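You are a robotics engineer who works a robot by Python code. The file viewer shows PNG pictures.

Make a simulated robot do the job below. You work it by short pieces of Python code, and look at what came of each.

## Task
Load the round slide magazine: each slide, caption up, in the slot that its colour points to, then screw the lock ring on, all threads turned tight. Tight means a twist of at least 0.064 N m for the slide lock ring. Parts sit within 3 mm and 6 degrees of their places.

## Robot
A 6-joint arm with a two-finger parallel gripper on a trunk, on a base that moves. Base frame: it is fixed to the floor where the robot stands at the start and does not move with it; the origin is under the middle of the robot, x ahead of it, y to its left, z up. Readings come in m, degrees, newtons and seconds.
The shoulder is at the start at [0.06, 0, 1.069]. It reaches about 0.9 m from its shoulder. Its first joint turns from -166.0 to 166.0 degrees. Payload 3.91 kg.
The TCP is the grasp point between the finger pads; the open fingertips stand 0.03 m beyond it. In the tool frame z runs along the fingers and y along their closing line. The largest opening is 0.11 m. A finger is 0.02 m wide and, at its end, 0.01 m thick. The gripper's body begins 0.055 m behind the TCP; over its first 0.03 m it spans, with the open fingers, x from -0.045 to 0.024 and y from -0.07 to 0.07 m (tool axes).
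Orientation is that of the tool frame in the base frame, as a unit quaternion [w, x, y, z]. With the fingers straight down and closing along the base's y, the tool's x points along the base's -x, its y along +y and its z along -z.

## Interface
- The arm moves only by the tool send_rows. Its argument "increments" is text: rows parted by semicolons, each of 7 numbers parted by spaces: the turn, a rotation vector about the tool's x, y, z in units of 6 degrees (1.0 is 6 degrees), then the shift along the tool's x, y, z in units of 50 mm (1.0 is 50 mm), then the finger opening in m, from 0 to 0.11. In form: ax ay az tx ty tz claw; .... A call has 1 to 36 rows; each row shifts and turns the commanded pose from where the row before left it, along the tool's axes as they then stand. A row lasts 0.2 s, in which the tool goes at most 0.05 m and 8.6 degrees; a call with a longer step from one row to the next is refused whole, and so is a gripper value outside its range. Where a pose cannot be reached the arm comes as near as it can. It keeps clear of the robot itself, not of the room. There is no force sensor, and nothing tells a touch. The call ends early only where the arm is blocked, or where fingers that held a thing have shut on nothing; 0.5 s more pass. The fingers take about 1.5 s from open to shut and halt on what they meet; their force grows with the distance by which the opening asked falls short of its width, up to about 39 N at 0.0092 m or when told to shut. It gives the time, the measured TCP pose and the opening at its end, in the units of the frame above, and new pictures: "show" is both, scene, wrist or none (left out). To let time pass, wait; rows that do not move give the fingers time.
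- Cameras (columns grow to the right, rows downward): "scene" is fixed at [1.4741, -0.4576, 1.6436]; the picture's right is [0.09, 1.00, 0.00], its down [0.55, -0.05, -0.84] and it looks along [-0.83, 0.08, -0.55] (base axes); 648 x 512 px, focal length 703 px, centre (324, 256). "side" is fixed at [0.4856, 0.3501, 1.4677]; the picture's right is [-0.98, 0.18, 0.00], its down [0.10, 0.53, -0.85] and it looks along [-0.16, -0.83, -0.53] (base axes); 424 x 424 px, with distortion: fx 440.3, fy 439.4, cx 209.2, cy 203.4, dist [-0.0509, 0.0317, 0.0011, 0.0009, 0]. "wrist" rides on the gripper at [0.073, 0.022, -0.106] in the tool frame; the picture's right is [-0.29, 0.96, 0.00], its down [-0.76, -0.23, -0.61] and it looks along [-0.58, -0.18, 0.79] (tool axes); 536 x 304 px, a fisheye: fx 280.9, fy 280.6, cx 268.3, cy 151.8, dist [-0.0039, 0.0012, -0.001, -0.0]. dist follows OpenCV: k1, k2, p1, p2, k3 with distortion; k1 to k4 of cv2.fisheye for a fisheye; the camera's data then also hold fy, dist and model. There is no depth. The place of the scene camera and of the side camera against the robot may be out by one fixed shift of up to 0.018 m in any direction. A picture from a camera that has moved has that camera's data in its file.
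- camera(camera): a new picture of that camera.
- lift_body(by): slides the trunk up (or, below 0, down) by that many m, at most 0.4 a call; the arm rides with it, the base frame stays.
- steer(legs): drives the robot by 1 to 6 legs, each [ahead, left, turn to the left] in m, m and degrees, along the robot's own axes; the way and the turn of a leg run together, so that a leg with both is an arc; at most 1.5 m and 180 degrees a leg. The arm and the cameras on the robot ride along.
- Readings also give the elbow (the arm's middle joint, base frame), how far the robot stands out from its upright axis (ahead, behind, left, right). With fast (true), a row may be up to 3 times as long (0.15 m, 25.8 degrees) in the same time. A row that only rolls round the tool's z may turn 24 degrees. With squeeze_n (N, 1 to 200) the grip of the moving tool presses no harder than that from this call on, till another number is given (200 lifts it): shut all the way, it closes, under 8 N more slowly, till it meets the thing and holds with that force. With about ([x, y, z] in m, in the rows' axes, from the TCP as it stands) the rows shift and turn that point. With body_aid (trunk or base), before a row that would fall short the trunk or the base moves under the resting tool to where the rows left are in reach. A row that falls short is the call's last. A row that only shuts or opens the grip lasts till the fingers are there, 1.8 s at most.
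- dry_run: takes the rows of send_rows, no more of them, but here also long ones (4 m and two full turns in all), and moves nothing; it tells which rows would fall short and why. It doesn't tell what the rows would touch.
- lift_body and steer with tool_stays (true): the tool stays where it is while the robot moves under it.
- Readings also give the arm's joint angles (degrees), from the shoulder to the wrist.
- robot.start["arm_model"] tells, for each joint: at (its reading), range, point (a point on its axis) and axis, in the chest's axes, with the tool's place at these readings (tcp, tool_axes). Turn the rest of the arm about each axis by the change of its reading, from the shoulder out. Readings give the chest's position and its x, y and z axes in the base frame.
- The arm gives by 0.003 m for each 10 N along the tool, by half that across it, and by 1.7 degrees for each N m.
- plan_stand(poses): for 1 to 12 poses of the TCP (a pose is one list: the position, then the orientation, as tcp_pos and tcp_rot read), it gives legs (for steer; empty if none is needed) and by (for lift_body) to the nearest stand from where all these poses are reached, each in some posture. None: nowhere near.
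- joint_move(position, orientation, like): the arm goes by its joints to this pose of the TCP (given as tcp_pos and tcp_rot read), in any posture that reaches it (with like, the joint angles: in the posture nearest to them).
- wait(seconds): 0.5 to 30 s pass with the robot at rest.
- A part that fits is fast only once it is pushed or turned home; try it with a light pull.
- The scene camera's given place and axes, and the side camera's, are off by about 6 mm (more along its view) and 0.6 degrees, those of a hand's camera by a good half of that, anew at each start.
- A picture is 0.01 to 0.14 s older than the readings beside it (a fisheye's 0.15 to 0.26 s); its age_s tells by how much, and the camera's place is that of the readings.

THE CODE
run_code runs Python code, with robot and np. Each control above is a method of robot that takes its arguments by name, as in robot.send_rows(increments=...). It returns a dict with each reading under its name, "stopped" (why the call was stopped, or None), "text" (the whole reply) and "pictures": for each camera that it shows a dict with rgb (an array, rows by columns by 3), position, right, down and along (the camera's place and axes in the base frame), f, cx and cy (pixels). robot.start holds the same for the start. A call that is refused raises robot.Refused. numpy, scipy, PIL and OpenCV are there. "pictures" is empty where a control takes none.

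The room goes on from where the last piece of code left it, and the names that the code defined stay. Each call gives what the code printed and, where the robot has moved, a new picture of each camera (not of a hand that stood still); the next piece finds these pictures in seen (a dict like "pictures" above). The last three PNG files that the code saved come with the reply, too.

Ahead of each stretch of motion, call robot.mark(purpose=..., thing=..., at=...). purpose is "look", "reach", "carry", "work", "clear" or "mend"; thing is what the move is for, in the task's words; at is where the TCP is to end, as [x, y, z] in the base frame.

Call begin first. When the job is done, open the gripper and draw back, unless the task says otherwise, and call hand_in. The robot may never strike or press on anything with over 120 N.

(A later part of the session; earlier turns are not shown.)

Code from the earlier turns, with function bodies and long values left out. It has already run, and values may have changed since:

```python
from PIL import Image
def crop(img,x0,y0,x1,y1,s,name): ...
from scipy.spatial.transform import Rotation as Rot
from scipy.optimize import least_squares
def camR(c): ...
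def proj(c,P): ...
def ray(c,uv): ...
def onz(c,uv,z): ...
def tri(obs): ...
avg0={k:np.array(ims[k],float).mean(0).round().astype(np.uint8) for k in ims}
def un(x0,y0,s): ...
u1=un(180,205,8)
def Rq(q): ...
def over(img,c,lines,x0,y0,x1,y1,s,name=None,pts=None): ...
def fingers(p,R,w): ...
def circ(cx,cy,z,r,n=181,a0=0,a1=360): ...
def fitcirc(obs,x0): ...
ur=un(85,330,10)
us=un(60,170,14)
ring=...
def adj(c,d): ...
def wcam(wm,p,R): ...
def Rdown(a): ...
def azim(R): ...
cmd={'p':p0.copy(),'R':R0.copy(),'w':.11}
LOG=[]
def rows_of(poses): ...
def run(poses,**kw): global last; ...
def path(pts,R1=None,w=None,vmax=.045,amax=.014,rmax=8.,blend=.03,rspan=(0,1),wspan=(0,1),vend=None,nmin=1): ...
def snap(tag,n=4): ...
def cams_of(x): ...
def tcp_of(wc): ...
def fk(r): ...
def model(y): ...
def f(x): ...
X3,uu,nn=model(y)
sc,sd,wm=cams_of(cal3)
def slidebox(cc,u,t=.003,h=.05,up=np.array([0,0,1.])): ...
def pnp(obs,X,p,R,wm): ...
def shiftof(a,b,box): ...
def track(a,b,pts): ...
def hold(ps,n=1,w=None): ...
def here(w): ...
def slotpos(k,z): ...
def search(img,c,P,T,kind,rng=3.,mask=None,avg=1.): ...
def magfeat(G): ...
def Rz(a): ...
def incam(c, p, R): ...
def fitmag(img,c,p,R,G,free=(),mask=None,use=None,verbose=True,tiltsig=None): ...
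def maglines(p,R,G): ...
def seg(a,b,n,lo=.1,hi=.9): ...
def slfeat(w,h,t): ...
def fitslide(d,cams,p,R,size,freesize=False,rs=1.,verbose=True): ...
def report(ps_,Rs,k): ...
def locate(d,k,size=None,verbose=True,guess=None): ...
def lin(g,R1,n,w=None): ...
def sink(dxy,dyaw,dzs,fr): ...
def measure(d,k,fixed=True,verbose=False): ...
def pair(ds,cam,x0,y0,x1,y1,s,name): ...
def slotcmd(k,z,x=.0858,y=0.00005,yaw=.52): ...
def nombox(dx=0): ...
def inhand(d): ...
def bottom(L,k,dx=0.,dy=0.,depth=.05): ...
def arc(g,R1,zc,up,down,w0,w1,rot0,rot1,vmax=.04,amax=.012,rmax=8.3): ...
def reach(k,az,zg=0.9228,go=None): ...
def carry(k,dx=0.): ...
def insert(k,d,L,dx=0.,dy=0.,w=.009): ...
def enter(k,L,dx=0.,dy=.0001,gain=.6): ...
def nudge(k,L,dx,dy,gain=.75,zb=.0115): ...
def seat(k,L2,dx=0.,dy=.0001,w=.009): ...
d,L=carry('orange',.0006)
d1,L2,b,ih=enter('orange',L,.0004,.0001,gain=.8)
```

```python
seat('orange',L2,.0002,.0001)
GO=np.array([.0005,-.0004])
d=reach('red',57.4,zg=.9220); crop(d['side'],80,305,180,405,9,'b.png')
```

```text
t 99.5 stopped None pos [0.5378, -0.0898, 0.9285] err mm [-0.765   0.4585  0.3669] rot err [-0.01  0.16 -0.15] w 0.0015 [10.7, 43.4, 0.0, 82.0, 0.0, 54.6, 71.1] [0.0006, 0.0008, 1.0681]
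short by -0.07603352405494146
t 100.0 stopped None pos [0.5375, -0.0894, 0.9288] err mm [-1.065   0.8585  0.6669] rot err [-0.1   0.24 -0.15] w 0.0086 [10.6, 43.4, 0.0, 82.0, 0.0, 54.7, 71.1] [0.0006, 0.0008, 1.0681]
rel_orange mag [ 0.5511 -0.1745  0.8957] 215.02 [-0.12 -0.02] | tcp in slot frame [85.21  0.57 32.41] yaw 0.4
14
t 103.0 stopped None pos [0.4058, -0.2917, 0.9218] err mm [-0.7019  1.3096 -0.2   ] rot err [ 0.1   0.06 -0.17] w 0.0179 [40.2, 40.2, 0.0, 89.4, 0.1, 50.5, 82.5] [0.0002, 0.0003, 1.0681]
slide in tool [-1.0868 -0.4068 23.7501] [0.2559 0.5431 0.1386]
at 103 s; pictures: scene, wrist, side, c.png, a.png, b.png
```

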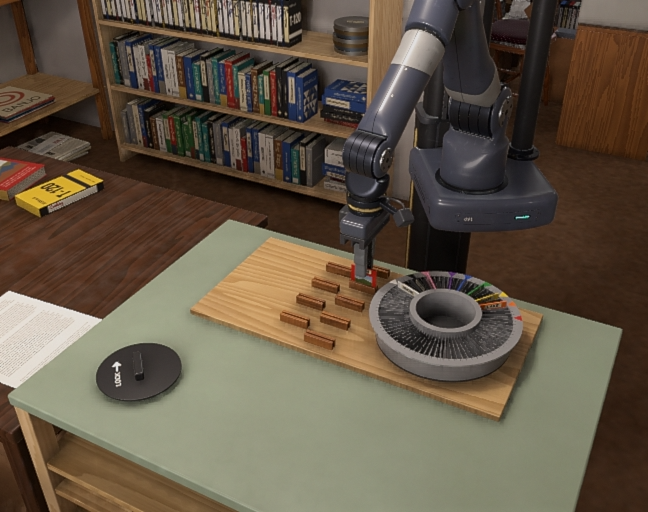

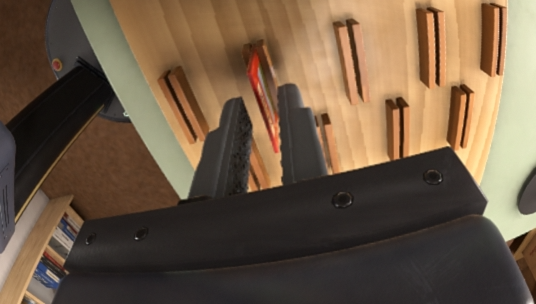

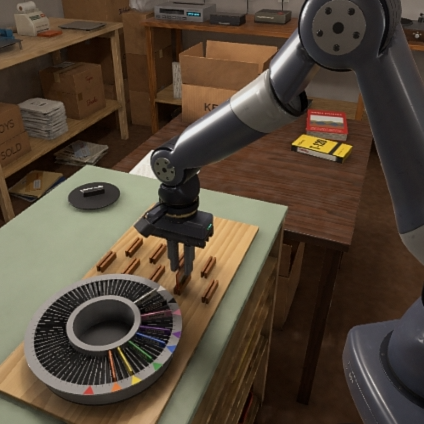

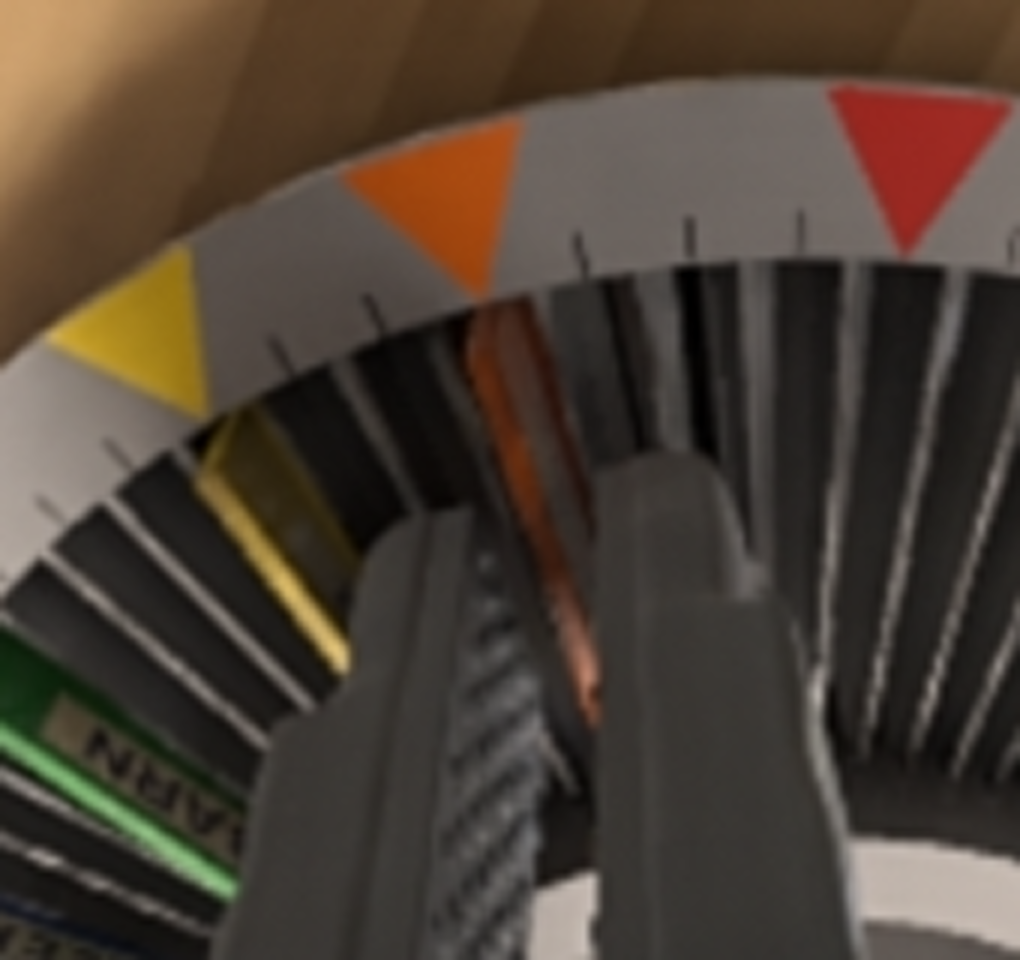

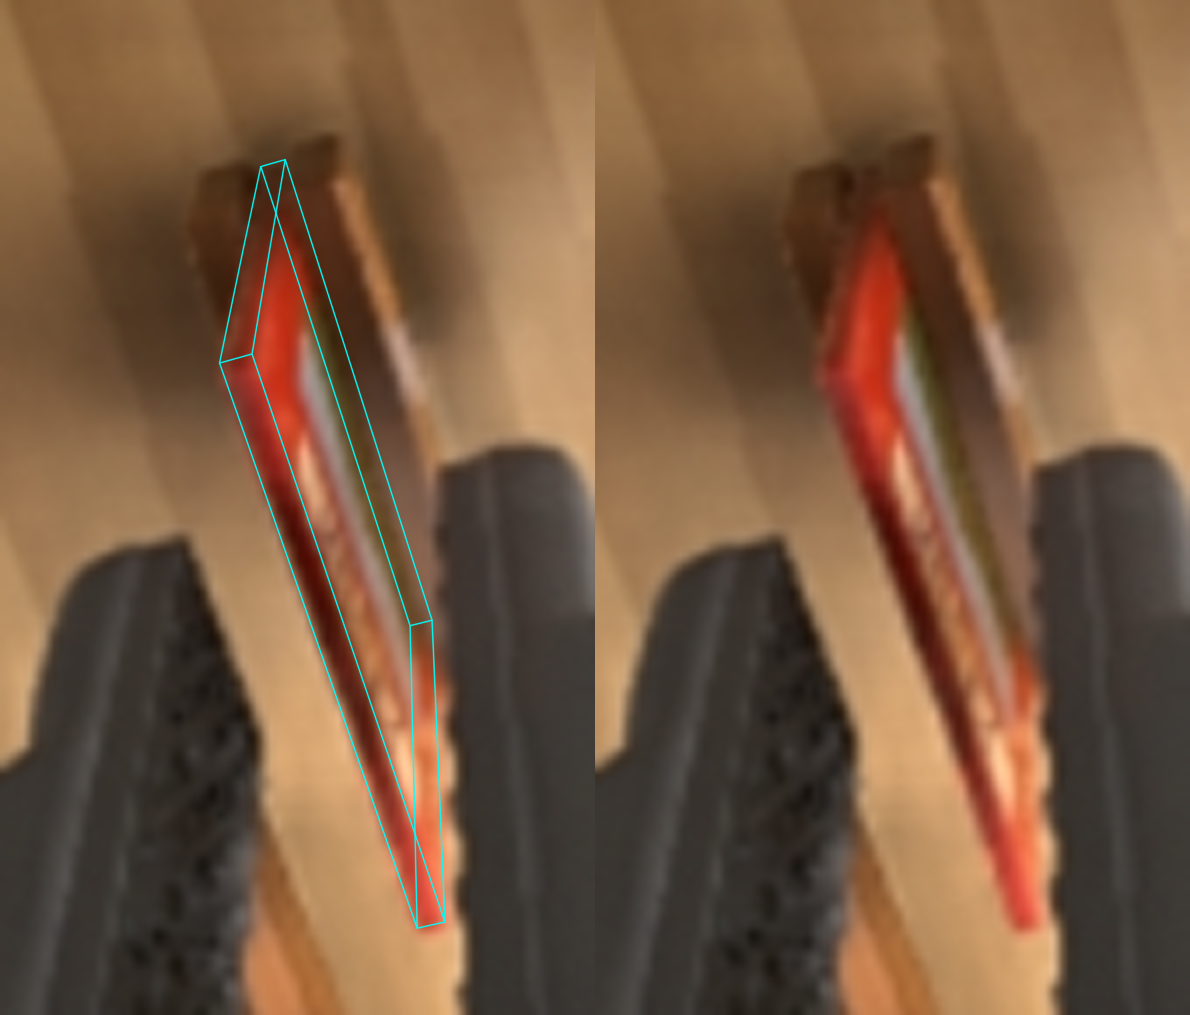

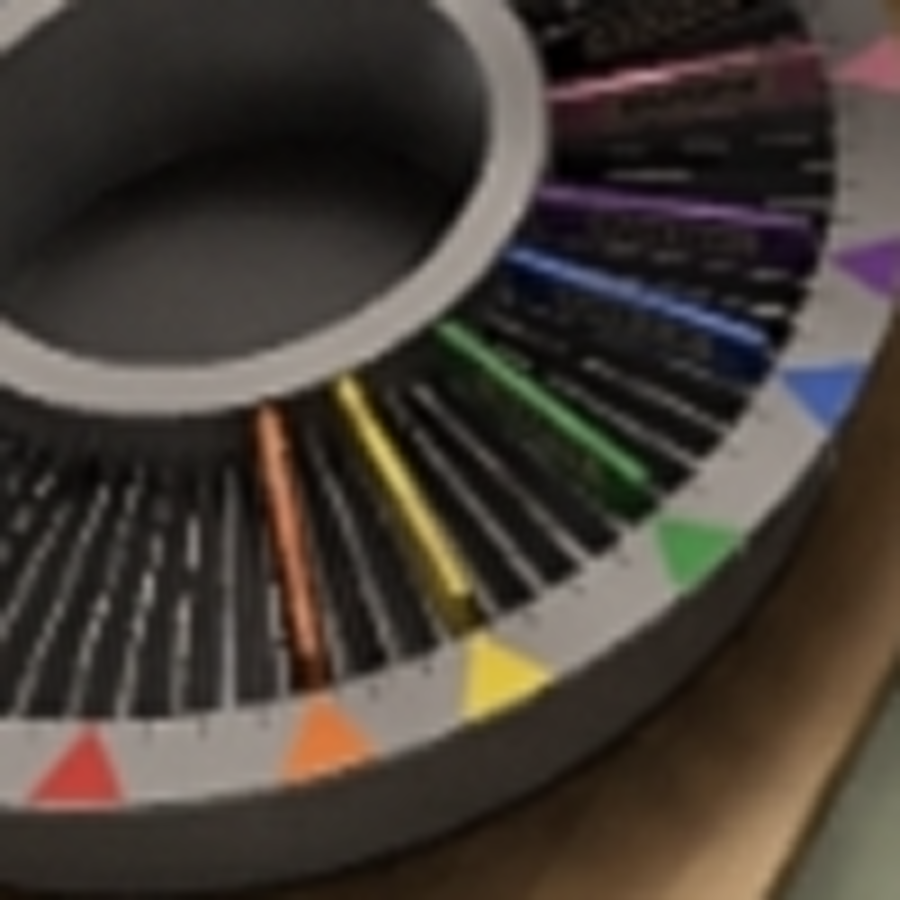

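```python
MP=np.array([.5500,-.1749,.8956]); MA=214.93
d,L=carry('red',-.0005)
```

```text
t 104.5 stopped None pos [0.4064, -0.2923, 0.9245] err mm [-0.1019  0.7096  2.5   ] rot err [ 0.09  0.31 -0.01] w 0.0013 [40.2, 40.3, 0.0, 89.1, 0.0, 50.9, 82.6] [0.0002, 0.0003, 1.0681]
grip {'tl': 0.34, 'tr': -0.19, 'nl': 0.37, 'nr': 0.31, 'br': -0.77, 'tn': 1.21, 'bn': -0.73}
17
t 108.0 stopped None pos [0.5661, -0.0898, 0.9822] err mm [0.8134 0.1644 0.1   ] rot err [ 0.25  0.06 -0.11] w 0.0013 [10.1, 42.0, 0.0, 73.4, 0.2, 64.6, 89.4] [0.0006, 0.0008, 1.0681]
{'ro': (80, -0.01, 0.3), 'ri': (86, 0.0, 0.2), 'ho': (19, 0.11, 0.15), 'hi': (18, 0.1, 0.16), 'tick': (37, -0.0, 0.15), 'div': (131, 0.01, 0.27)}
over_red mag [ 0.5494 -0.175   0.8962] 214.88 [0.05 0.07] | tcp in slot frame [86.35 -0.67 86.05] yaw 0.57
over {'tl': 0.07, 'tr': 0.05, 'nl': 0.31, 'nr': 0.56, 'br': 0.33, 'tn': 1.46, 'bn': -0.57} (array([ 0.0866, -0.0004,  0.0135]), np.float64(0.06511626590702235))
at 108 s; pictures: scene, wrist, side, a.png, b.png
```

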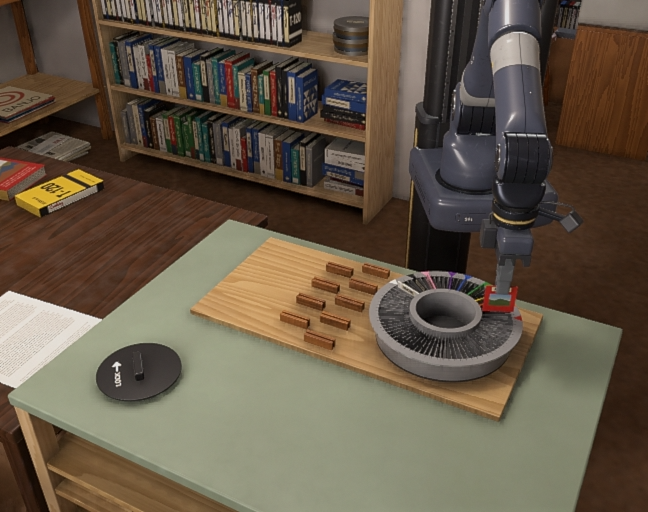

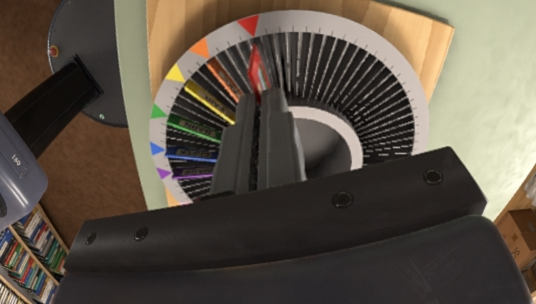

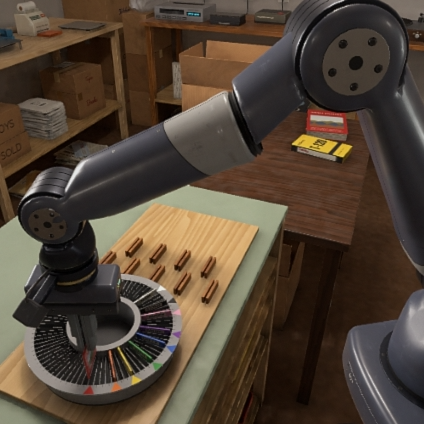

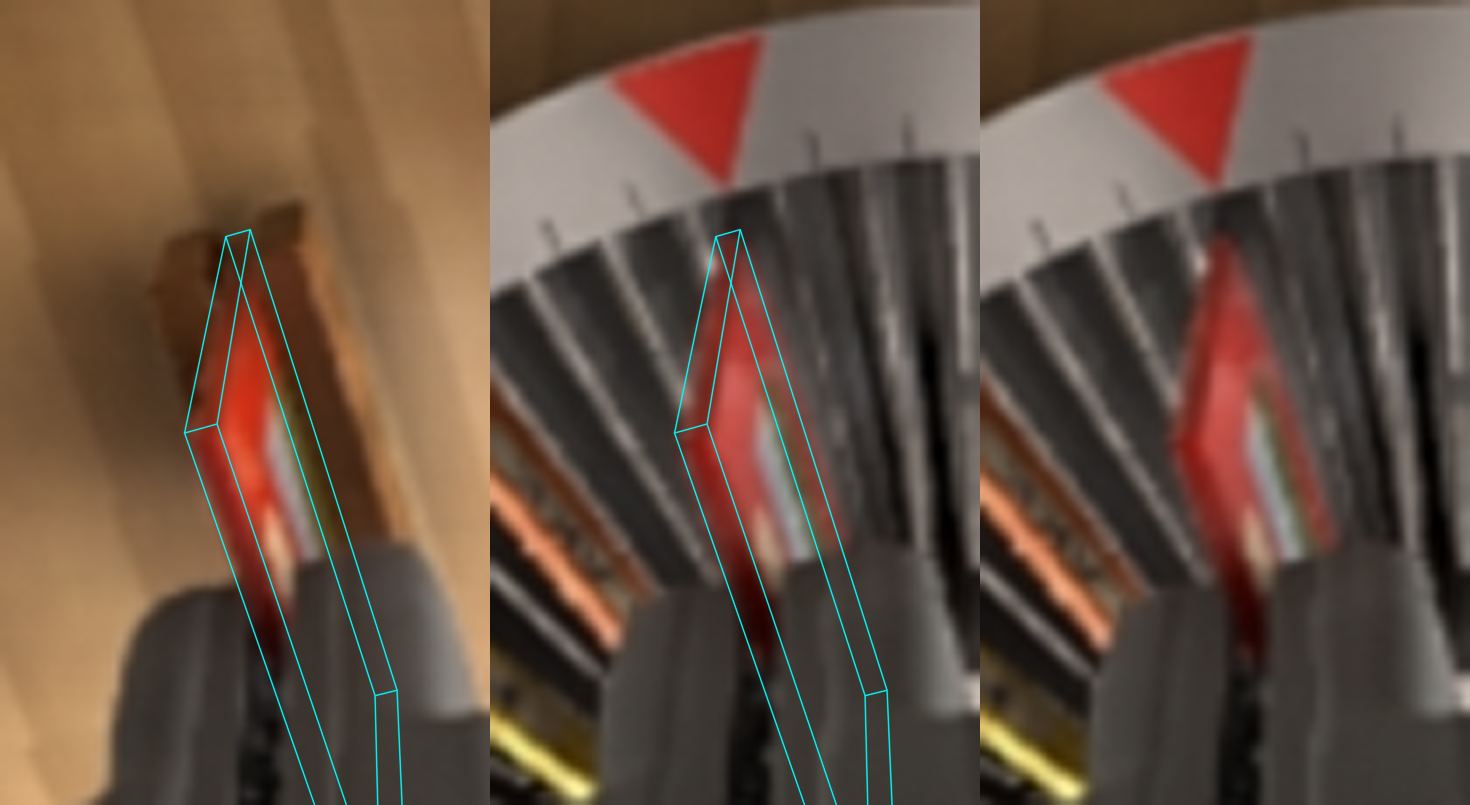

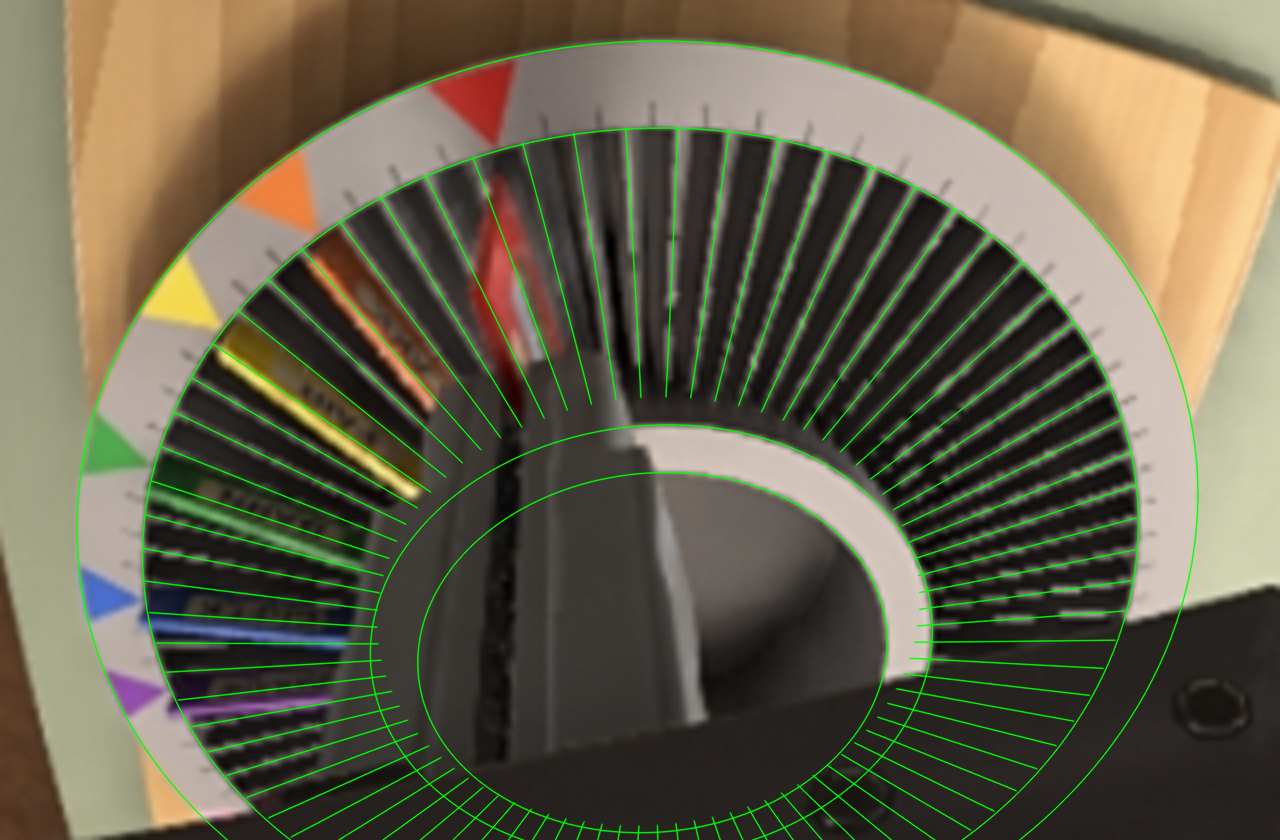

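```python
d1,L2,b,ih=enter('red',L,-.0007,.0001,gain=.6)
pair((d,d1),'wrist',215,10,300,135,8,'a.png')
ring=[(sc,ring[0][1]),(sd,ring[1][1])]
rx,e=fitcirc(ring,[.6,-.7,.85,.07]); print('ring',rx,e)
for a_,b_ in [((580,425),(331,325)),((548,212),(625,268)),((588,492),(333,382))]:
    print(tri([(sc,ur(*a_)),(sd,us(*b_))]))
print(X3['tab'])
ims_=[]
for dd in LOG:
    if dd['tag'] in('hover_white','at_green','at_orange','over_pink'):
        wc=wcam(wm,dd['cp'],dd['cR']); u,v=proj(wc,rx[:3])[0]; u=int(np.clip(u-50,0,436)); v=int(np.clip(v-50,0,204))
        ims_.append(over(dd['wrist'],wc,[circ(*rx)],u,v,u+100,v+100,5))
Image.fromarray(np.vstack([np.hstack(ims_[:2]),np.hstack(ims_[2:])])).save('b.png')
```

```text
bottom [85.8955 -0.5189 13.5482] 0.07
t 109.3 stopped None pos [0.5645, -0.0888, 0.9632] err mm [-0.4963  1.0187  1.6482] rot err [ 0.25  0.06 -0.07] w 0.0013 [10.2, 43.6, 0.0, 74.5, 0.2, 61.9, 89.4] [0.0006, 0.0008, 1.0681]
in_red mag [ 0.5497 -0.1744  0.8954] 214.87 [-0.05  0.12] | tcp in slot frame [85.84 -0.23 66.3 ] yaw 0.54
bottom [85.4203  0.0545 -6.2011] 0.04 {'tl': 0.05, 'tr': 0.05, 'nl': 0.4, 'nr': 0.54, 'br': 0.66, 'tn': 1.01, 'bn': -0.83}
ring [ 0.589  -0.6825  0.85    0.0671] 0.0014016186675795041
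(array([ 0.6125, -0.6706,  0.8649]), [array([-0.09, -0.15]), array([-0.05,  0.1 ])])
(array([ 0.559 , -0.6827,  0.8641]), [array([-0.16, -0.28]), array([-0.08,  0.18])])
(array([ 0.614 , -0.6711,  0.8522]), [array([-0.13, -0.21]), array([-0.07,  0.13])])
[ 0.0978 -0.5497  0.84  ]
at 109 s; pictures: scene, wrist, side, a.png, b.png
```

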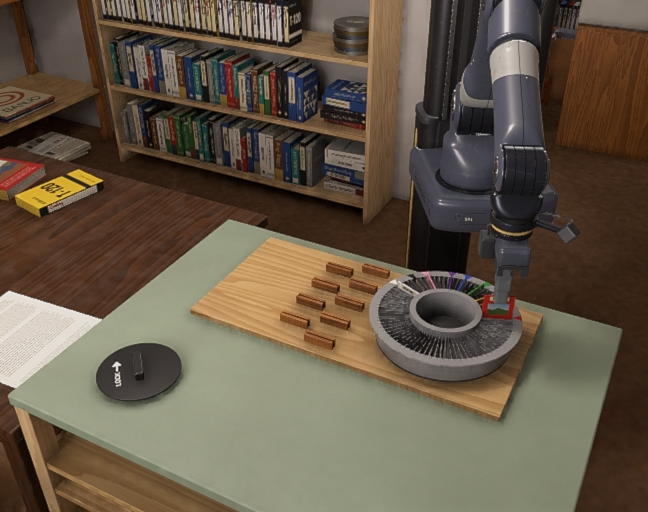

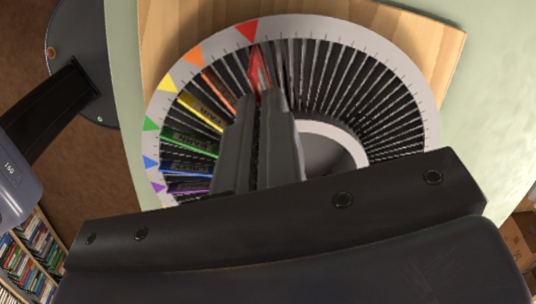

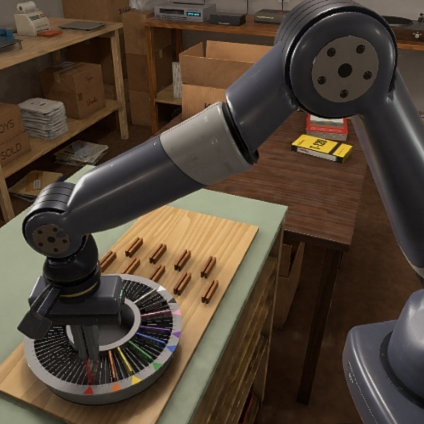

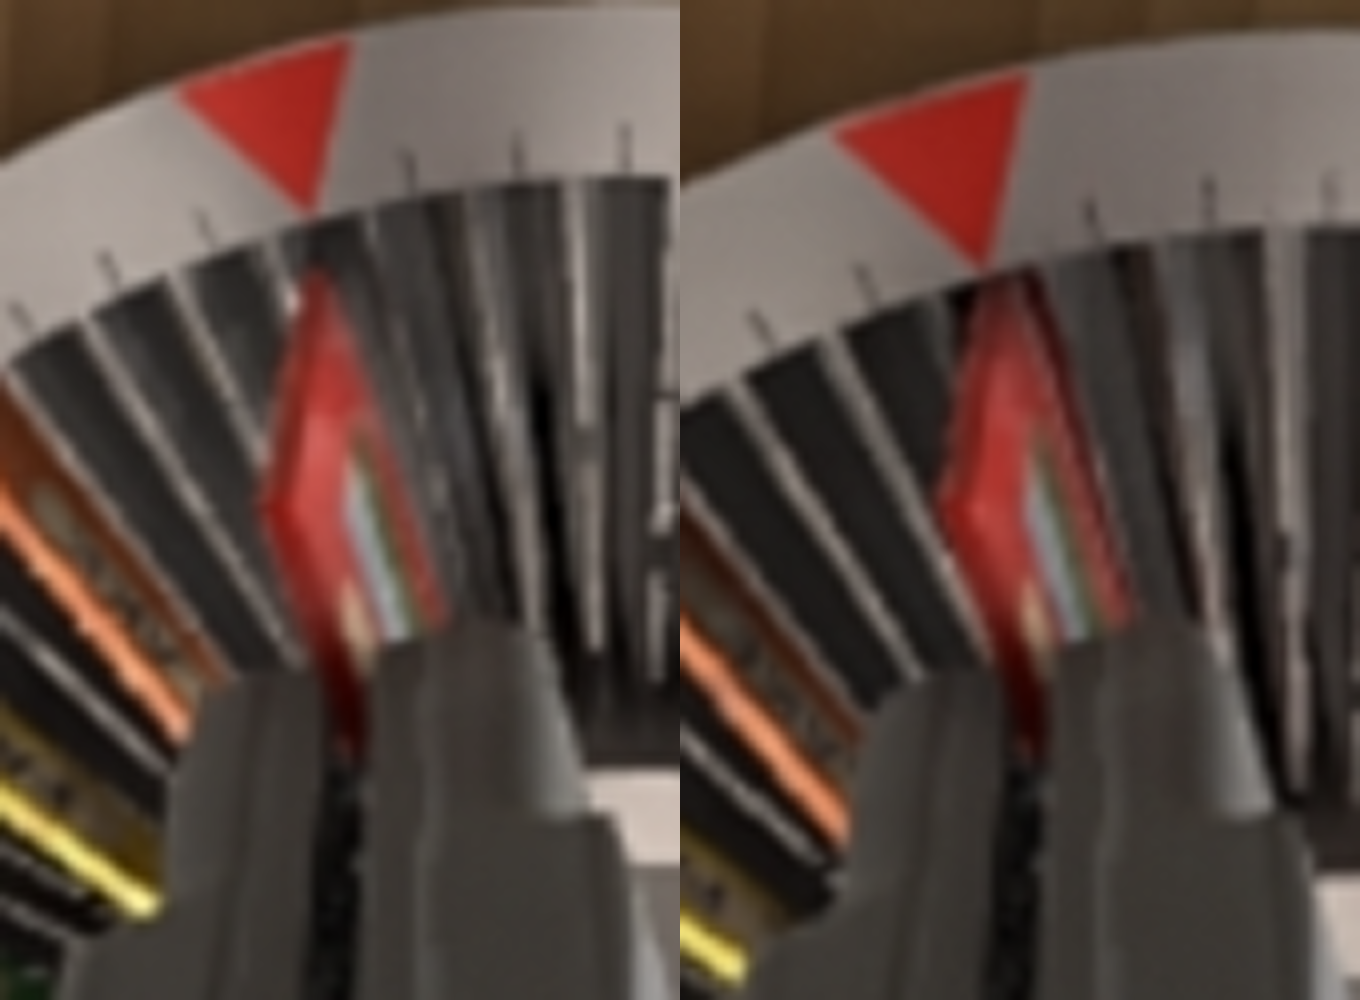

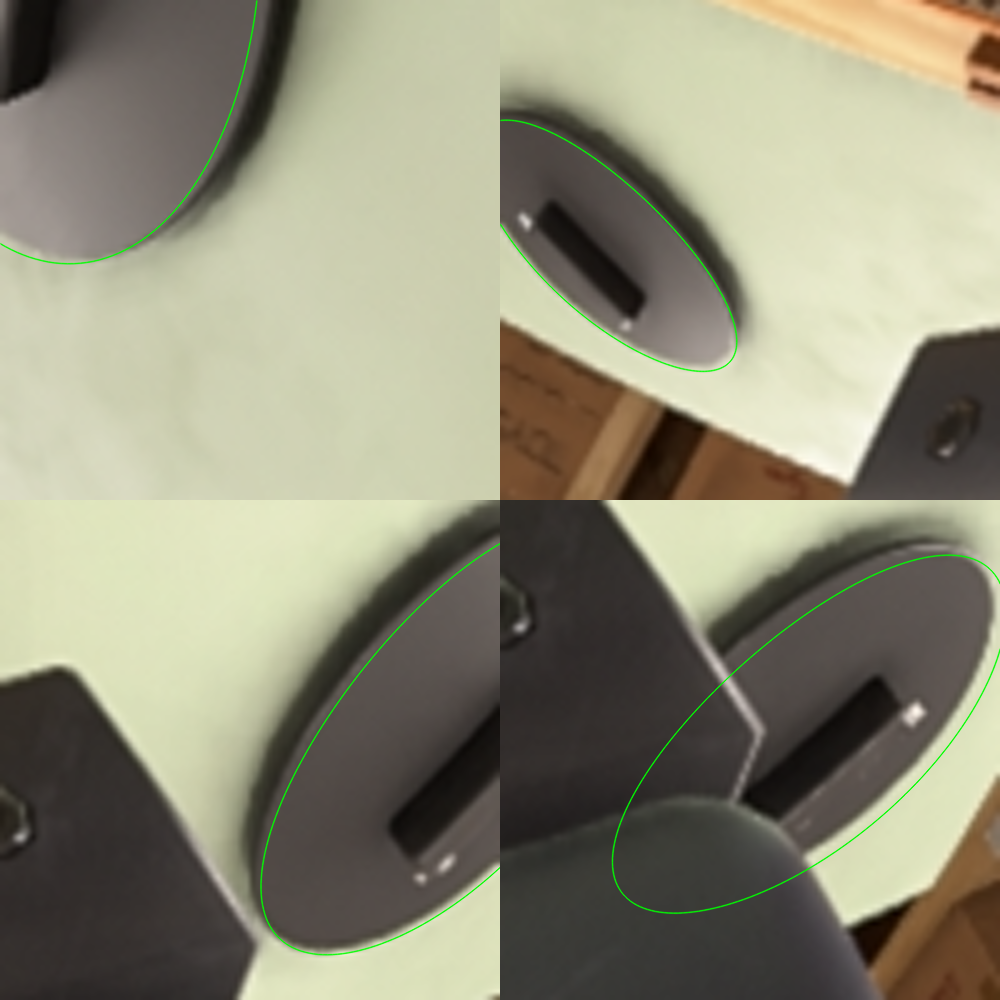

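```python
dr=seat('red',L2,-.0005,.0001)
def quat(R):
    q=Rot.from_matrix(R).as_quat(); return [float(q[3]),*map(float,q[:3])]
RC=np.array([.588,-.682,.851]); BA=12.7
def tilted(az,th):  # fingers lean toward tool +x (th>0) or -x (th<0)
    return Rdown(az)@Rot.from_euler('y',th,degrees=True).as_matrix()
for az,th in [(BA,0),(BA+180,0),(BA+180,-20),(BA+180,-30),(BA+180,-40),(BA+180,-50),(BA+90,-20),(BA+90,-30),(BA+90,-40),(BA+90,-50),(BA+90,-60)]:
    R=tilted(az,th); p=RC+[0,0,.007]-R[:,2]*.03
    print(az,th,robot.plan_stand(poses=[[*map(float,p),*quat(R)]])['text'].replace('\n',' | '))
U=np.array([np.cos(np.radians(57.2)),np.sin(np.radians(57.2)),0]); N=np.array([U[1],-U[0],0])
for uv in [(229,219),(9,397),(621,328),(225,511),(577,511)]:
    p=onz(sc,uv,.84)[0]; print(uv,p,round(p@N,3),round(p@U,3))
p,e=tri([(sc,u1(700,92)),(sd,(351,243))]); print('brown corner',p,e,p@N,p@U)
crop(avg0['side'],150,150,424,424,4,'a.png'); crop(avg0['wrist'],0,0,536,304,2.5,'b.png')
```

```text
t 110.4 stopped None pos [0.5647, -0.0888, 0.9288] err mm [-0.3693  0.7354  1.3476] rot err [ 0.25  0.06 -0.07] w 0.0013 [10.0, 46.7, 0.0, 75.8, 0.2, 57.5, 89.5] [0.0007, 0.0008, 1.0681]
short by 0.11052615152462586
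t 111.0 stopped None pos [0.5645, -0.0884, 0.9293] err mm [-0.5693  1.1354  1.8476] rot err [ 0.18  0.15 -0.07] w 0.009 [10.0, 46.7, 0.0, 75.8, 0.2, 57.6, 89.5] [0.0006, 0.0008, 1.0681]
rel_red mag [ 0.5496 -0.1752  0.8954] 214.85 [-0.04  0.12] | tcp in slot frame [87.02 -0.19 32.24] yaw 0.56
12.7 0 legs: [[0.9, -1.05, 0.0], [0.0, 0.0, 30.0]] | by: 0.0
192.7 0 legs: [[0.9, -1.05, 0.0], [0.0, 0.0, 30.0]] | by: 0.0
192.7 -20 legs: None | by: None
192.7 -30 legs: None | by: None
192.7 -40 legs: None | by: None
192.7 -50 legs: None | by: None
102.7 -20 legs: None | by: None
102.7 -30 legs: None | by: None
102.7 -40 legs: [[0.0, -0.075, 0.0], [0.0, 0.0, -30.0]] | by: 0.0
102.7 -50 legs: [[0.0, -0.075, 0.0]] | by: 0.0
102.7 -60 legs: [[0.0, -0.075, 0.0]] | by: -0.1
(229, 219) [ 0.0989 -0.5492  0.84  ] 0.381 -0.408
(9, 397) [ 0.6233 -0.878   0.84  ] 1.0 -0.4
(621, 328) [0.5481 0.1453 0.84  ] 0.382 0.419
(225, 511) [ 0.8649 -0.5363  0.84  ] 1.018 0.018
(577, 511) [ 0.907  -0.0784  0.84  ] 0.805 0.425
brown corner [-0.055  -0.4668  0.7579] [array([-0.46, -0.97]), array([-0.4 ,  0.94])] 0.20667431126513927 -0.42215942374349297
at 111 s; pictures: scene, wrist, side, c.png, a.png, b.png
```

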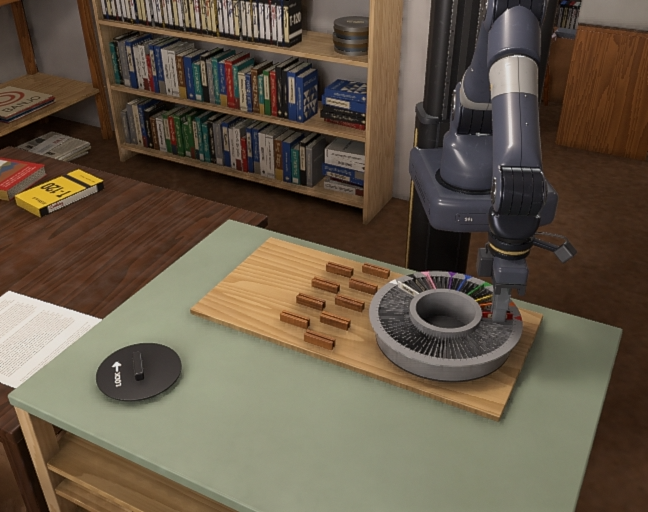

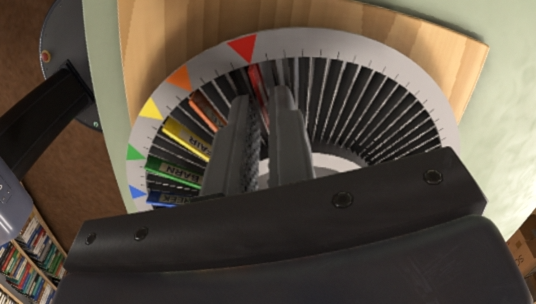

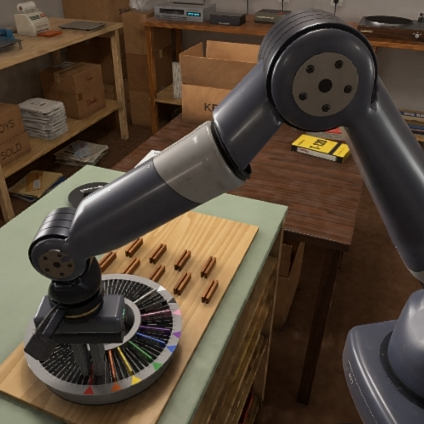

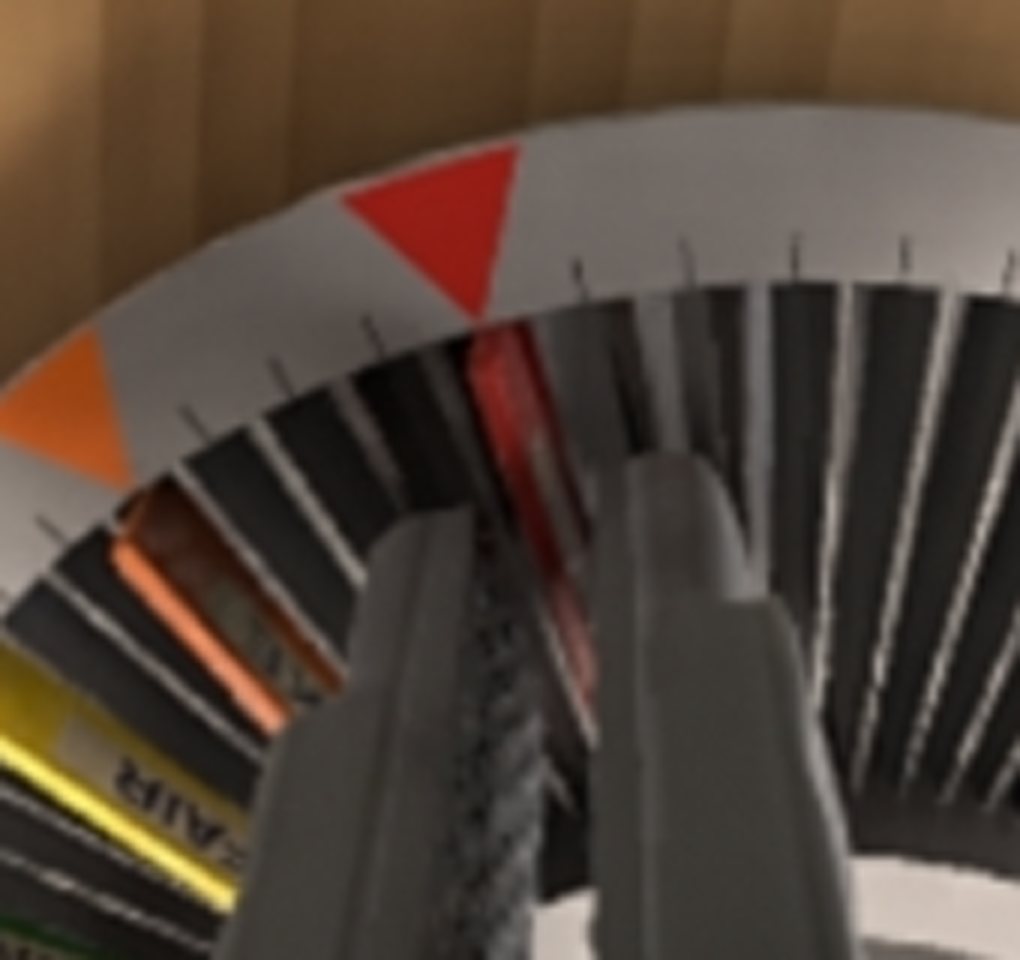

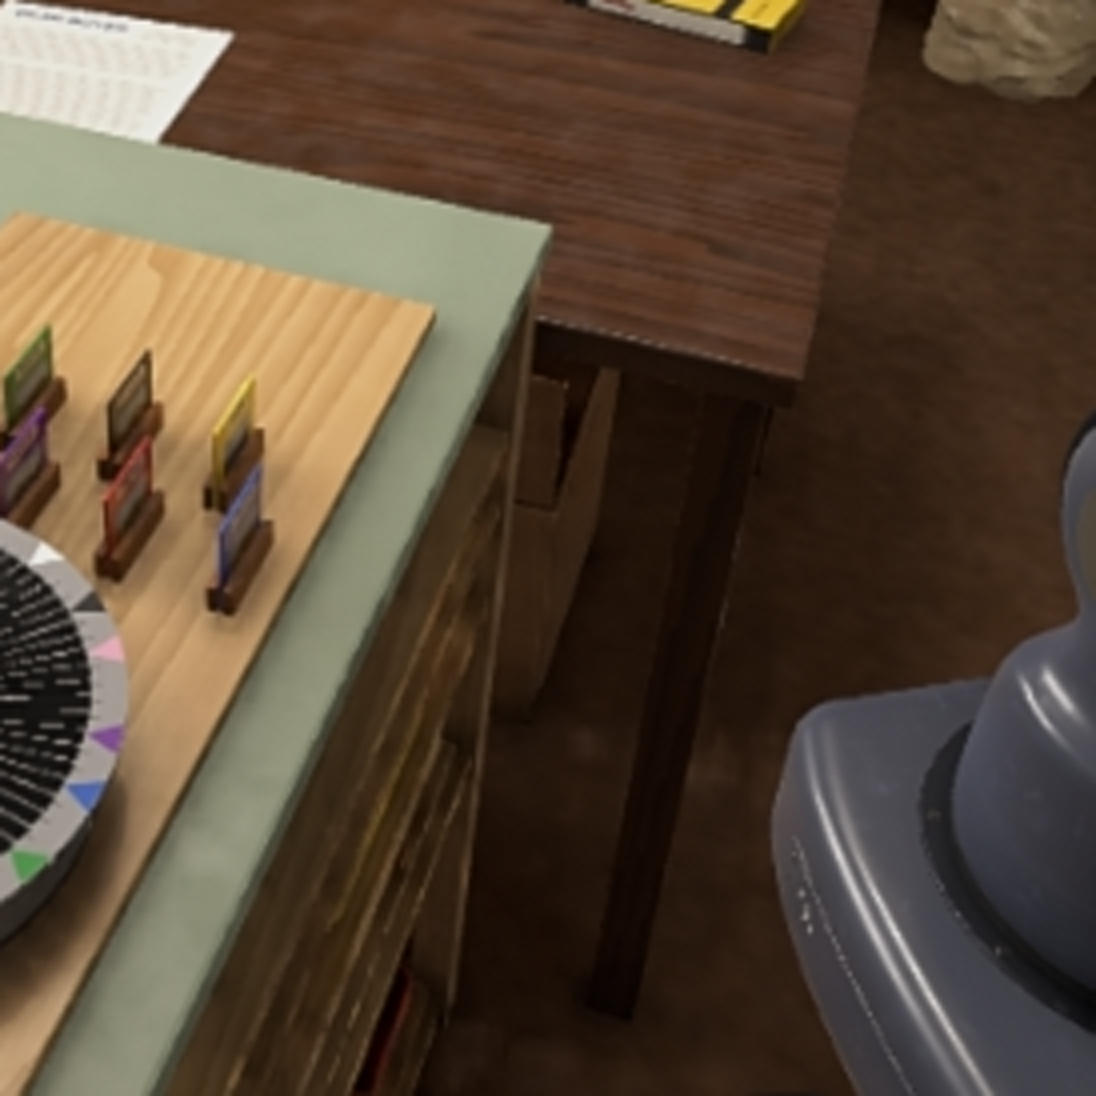

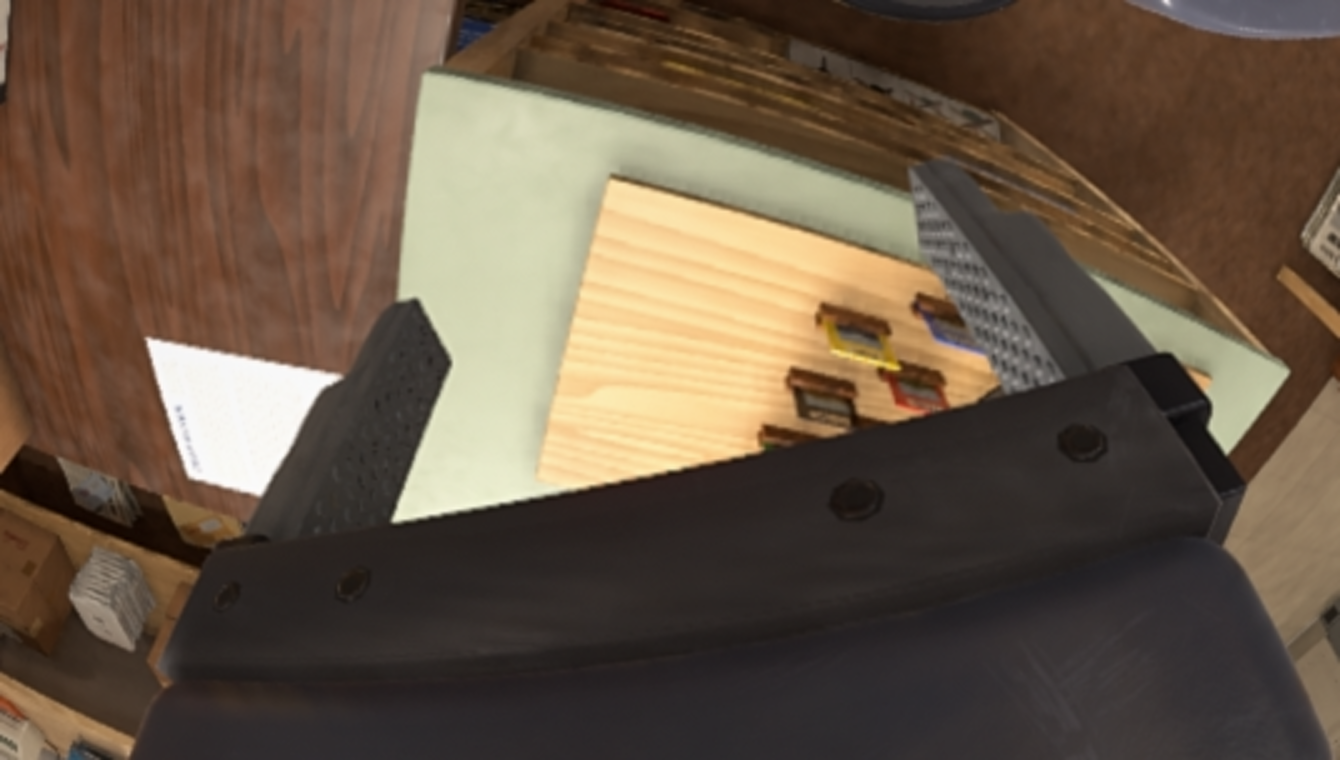

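```python
ul=un(150,150,4)
th=np.radians(-40); dv=np.array([.008,-.12]); B=Rz(-20)[:2,:2]@dv*np.sin(th/2)/(th/2); print('base',B,B@N[:2],B@U[:2])
for nm,uv in dict(leg1=(590,1010),leg2=(630,1020),cab=(455,1010),box=(527,718)).items():
    p=onz(sd,ul(*uv),0.)[0]; print(nm,p,round(p@N,3),round(p@U,3),'dist',np.linalg.norm(p[:2]-B).round(3))
def fkq(q,base,head):
    return fk({'joint angles':q,'chest axes':Rz(head).T,'chest position':[base[0],base[1],1.068]})
def ik(p,R,base,head,q0):
    idx=[0,1,3,4,5,6]
    def f(x):
        q=np.zeros(7); q[idx]=x; a,S=fkq(q,base,head); return np.r_[(a-p)*10,Rot.from_matrix(S@R.T).as_rotvec()]
    r=least_squares(f,np.array(q0)[idx]); q=np.zeros(7); q[idx]=r.x; return q.round(1),round(r.cost,8)
for t in (32,35,38,42):
    R=tilted(BA+90,-t); p=RC+[0,0,.0015]-R@[.01,0,.03]
    print(t,p,ik(p,R,B,-40,[0,60,0,40,0,60,30]),ik(p+[0,0,.08],R,B,-40,[0,60,0,40,0,60,30]))
for az in (140,180,220,250,270,300):
    R=tilted(az,-38); p=np.array([.55,-.175,.915])-R@[.01,0,.03]
    print(az,ik(p,R,B,-40,[-38,45,0,80,0,40,180-az]),ik(np.array([.55,-.175,.945]),Rdown(az),B,-40,[-38,45,0,80,0,50,180-az]))
```

```text
base [-0.0328 -0.1132] 0.033692931093307565 -0.11291936519859443
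leg1 [-0.0201 -0.5193  0.    ] 0.264 -0.447 dist 0.406
leg2 [-0.052  -0.5029  0.    ] 0.229 -0.451 dist 0.39
cab [ 0.1    -0.5427  0.    ] 0.378 -0.402 dist 0.45
box [-0.0749 -0.8578  0.    ] 0.402 -0.762 dist 0.746
32 [ 0.5864 -0.6748  0.8832] (array([ -2.8,  85.1,   0. ,  12.2, -23.3,  59.4,  47.9]), np.float64(0.0)) (array([ -2.8,  79.9,   0. ,   9.1, -21.7,  67. ,  44.4]), np.float64(0.0))
35 [ 0.586  -0.6732  0.8828] (array([ -3.3,  82.8,   0. ,  18.1, -27.3,  54.4,  51.9]), np.float64(0.0)) (array([ -3.3,  76.9,   0. ,  16.3, -25.2,  61.3,  47.9]), np.float64(0.0))
38 [ 0.5857 -0.6717  0.8823] (array([ -3.9,  81.1,   0. ,  22.8, -31.8,  50.2,  56.3]), np.float64(0.0)) (array([ -3.9,  74.9,   0. ,  21.7, -29. ,  56.6,  51.6]), np.float64(0.0))
42 [ 0.5852 -0.6697  0.8815] (array([ -4.6,  79.6,   0. ,  27.9, -38.6,  45.7,  62.9]), np.float64(0.0)) (array([ -4.6,  72.9,   0. ,  27.5, -34.9,  51.4,  57.2]), np.float64(0.0))
140 (array([-48.5,  41.1,   0. ,  93.1, -58.7,  32.6,  95.9]), np.float64(0.0)) (array([-37.5,  48.5,   0. ,  69. ,   0. ,  62.5,  37.5]), np.float64(0.0))
180 (array([-36.6,  37.4,   0. , 100.5,  26.3,   4.7, -28.9]), np.float64(0.0)) (array([-37.5,  48.5,   0. ,  69. ,   0. ,  62.5,  -2.5]), np.float64(0.0))
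220 (array([-25.5,  42.1,   0. ,  91.2,  56.7,  36.8, -98.5]), np.float64(0.0)) (array([-37.5,  48.5,   0. ,  69. ,   0. ,  62.5, -42.5]), np.float64(0.0))
250 (array([ -22.8,   49.6,    0. ,   76.2,   44.7,   61. , -112.1]), np.float64(0.0)) (array([-37.5,  48.5,   0. ,  69. ,   0. ,  62.5, -72.5]), np.float64(0.0))
270 (array([ -23.4,   55.5,    0. ,   64.2,   37.4,   76.3, -121.1]), np.float64(0.0)) (array([-37.5,  48.5,   0. ,  69. ,   0. ,  62.5, -92.5]), np.float64(0.0))
300 (array([ -26.8,   64.8,    0. ,   45.4,   26.9,   97.1, -136.4]), np.float64(0.0)) (array([ -37.5,   48.5,    0. ,   69. ,    0. ,   62.5, -122.5]), np.float64(0.0))
at 111 s; pictures: none, as the robot has not moved
```

```python
g=cmd['p']+[0,0,.06]
robot.mark(purpose='clear',thing='red slide',at=g.round(4).tolist())
ps=[(cmd['p']+[0,0,z],cmd['R'],w) for z,w in [(.007,.009),(.022,.009),(.04,.009),(.054,.04),(.06,.04)]]
run(ps); dclear=snap('clear',1)
TL=36; RG=tilted(BA+90,-TL); pg=RC+[0,0,.0015]+Rz(BA+90)@[.0015,0,0]-RG@[.01,0,.03]
robot.mark(purpose='reach',thing='lock ring',at=pg.round(4).tolist())
last=robot.steer(legs=[[.008,-.12,-40]]); print(last['text']); print(fk(last)[0])
d=snap('steered',1); print(tcp_of(d['wc'])[0],azim(tcp_of(d['wc'])[1]),azim(d['R']),azim(fk(last)[1]))
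crop(d['side'],15,265,195,410,7,'a.png'); crop(d['scene'],360,255,535,390,7,'b.png')
```

```text
t 112.6 stopped None pos [0.5639, -0.0877, 0.9874] err mm [-1.1693  1.8354 -0.0524] rot err [ 0.01  0.16 -0.07] w 0.0396 [10.0, 41.5, 0.0, 73.2, 0.1, 65.4, 89.6] [0.0006, 0.0008, 1.0681]
clock: 114.9
tcp_pos: [0.3453, -0.5429, 0.9874]
tcp_rot: [0.0, 0.938, 0.348, 0.0]
width: 0.0396
joint angles: [10.1, 41.5, 0.0, 73.1, 0.2, 65.4, 89.5]
elbow: [0.1556, -0.3186, 1.3605]
trunk travel left (down, up): [-0.509, 0.081]
robot x, y, heading: [-0.0308, -0.115, -39.5]
stands out: [0.624, 0.296, 0.296, 0.296]
chest position: [-0.0322, -0.1139, 1.0685]
chest axes: [[0.7692, -0.639, -0.0009], [0.639, 0.7692, -0.0003], [0.0009, -0.0003, 1.0]]
[ 0.3449 -0.5426  0.9885]
[ 0.3449 -0.5419  0.9874] 40.58870975288032 40.709922369867755 40.6010043683191
at 115 s; pictures: scene, wrist, side, a.png, b.png
```

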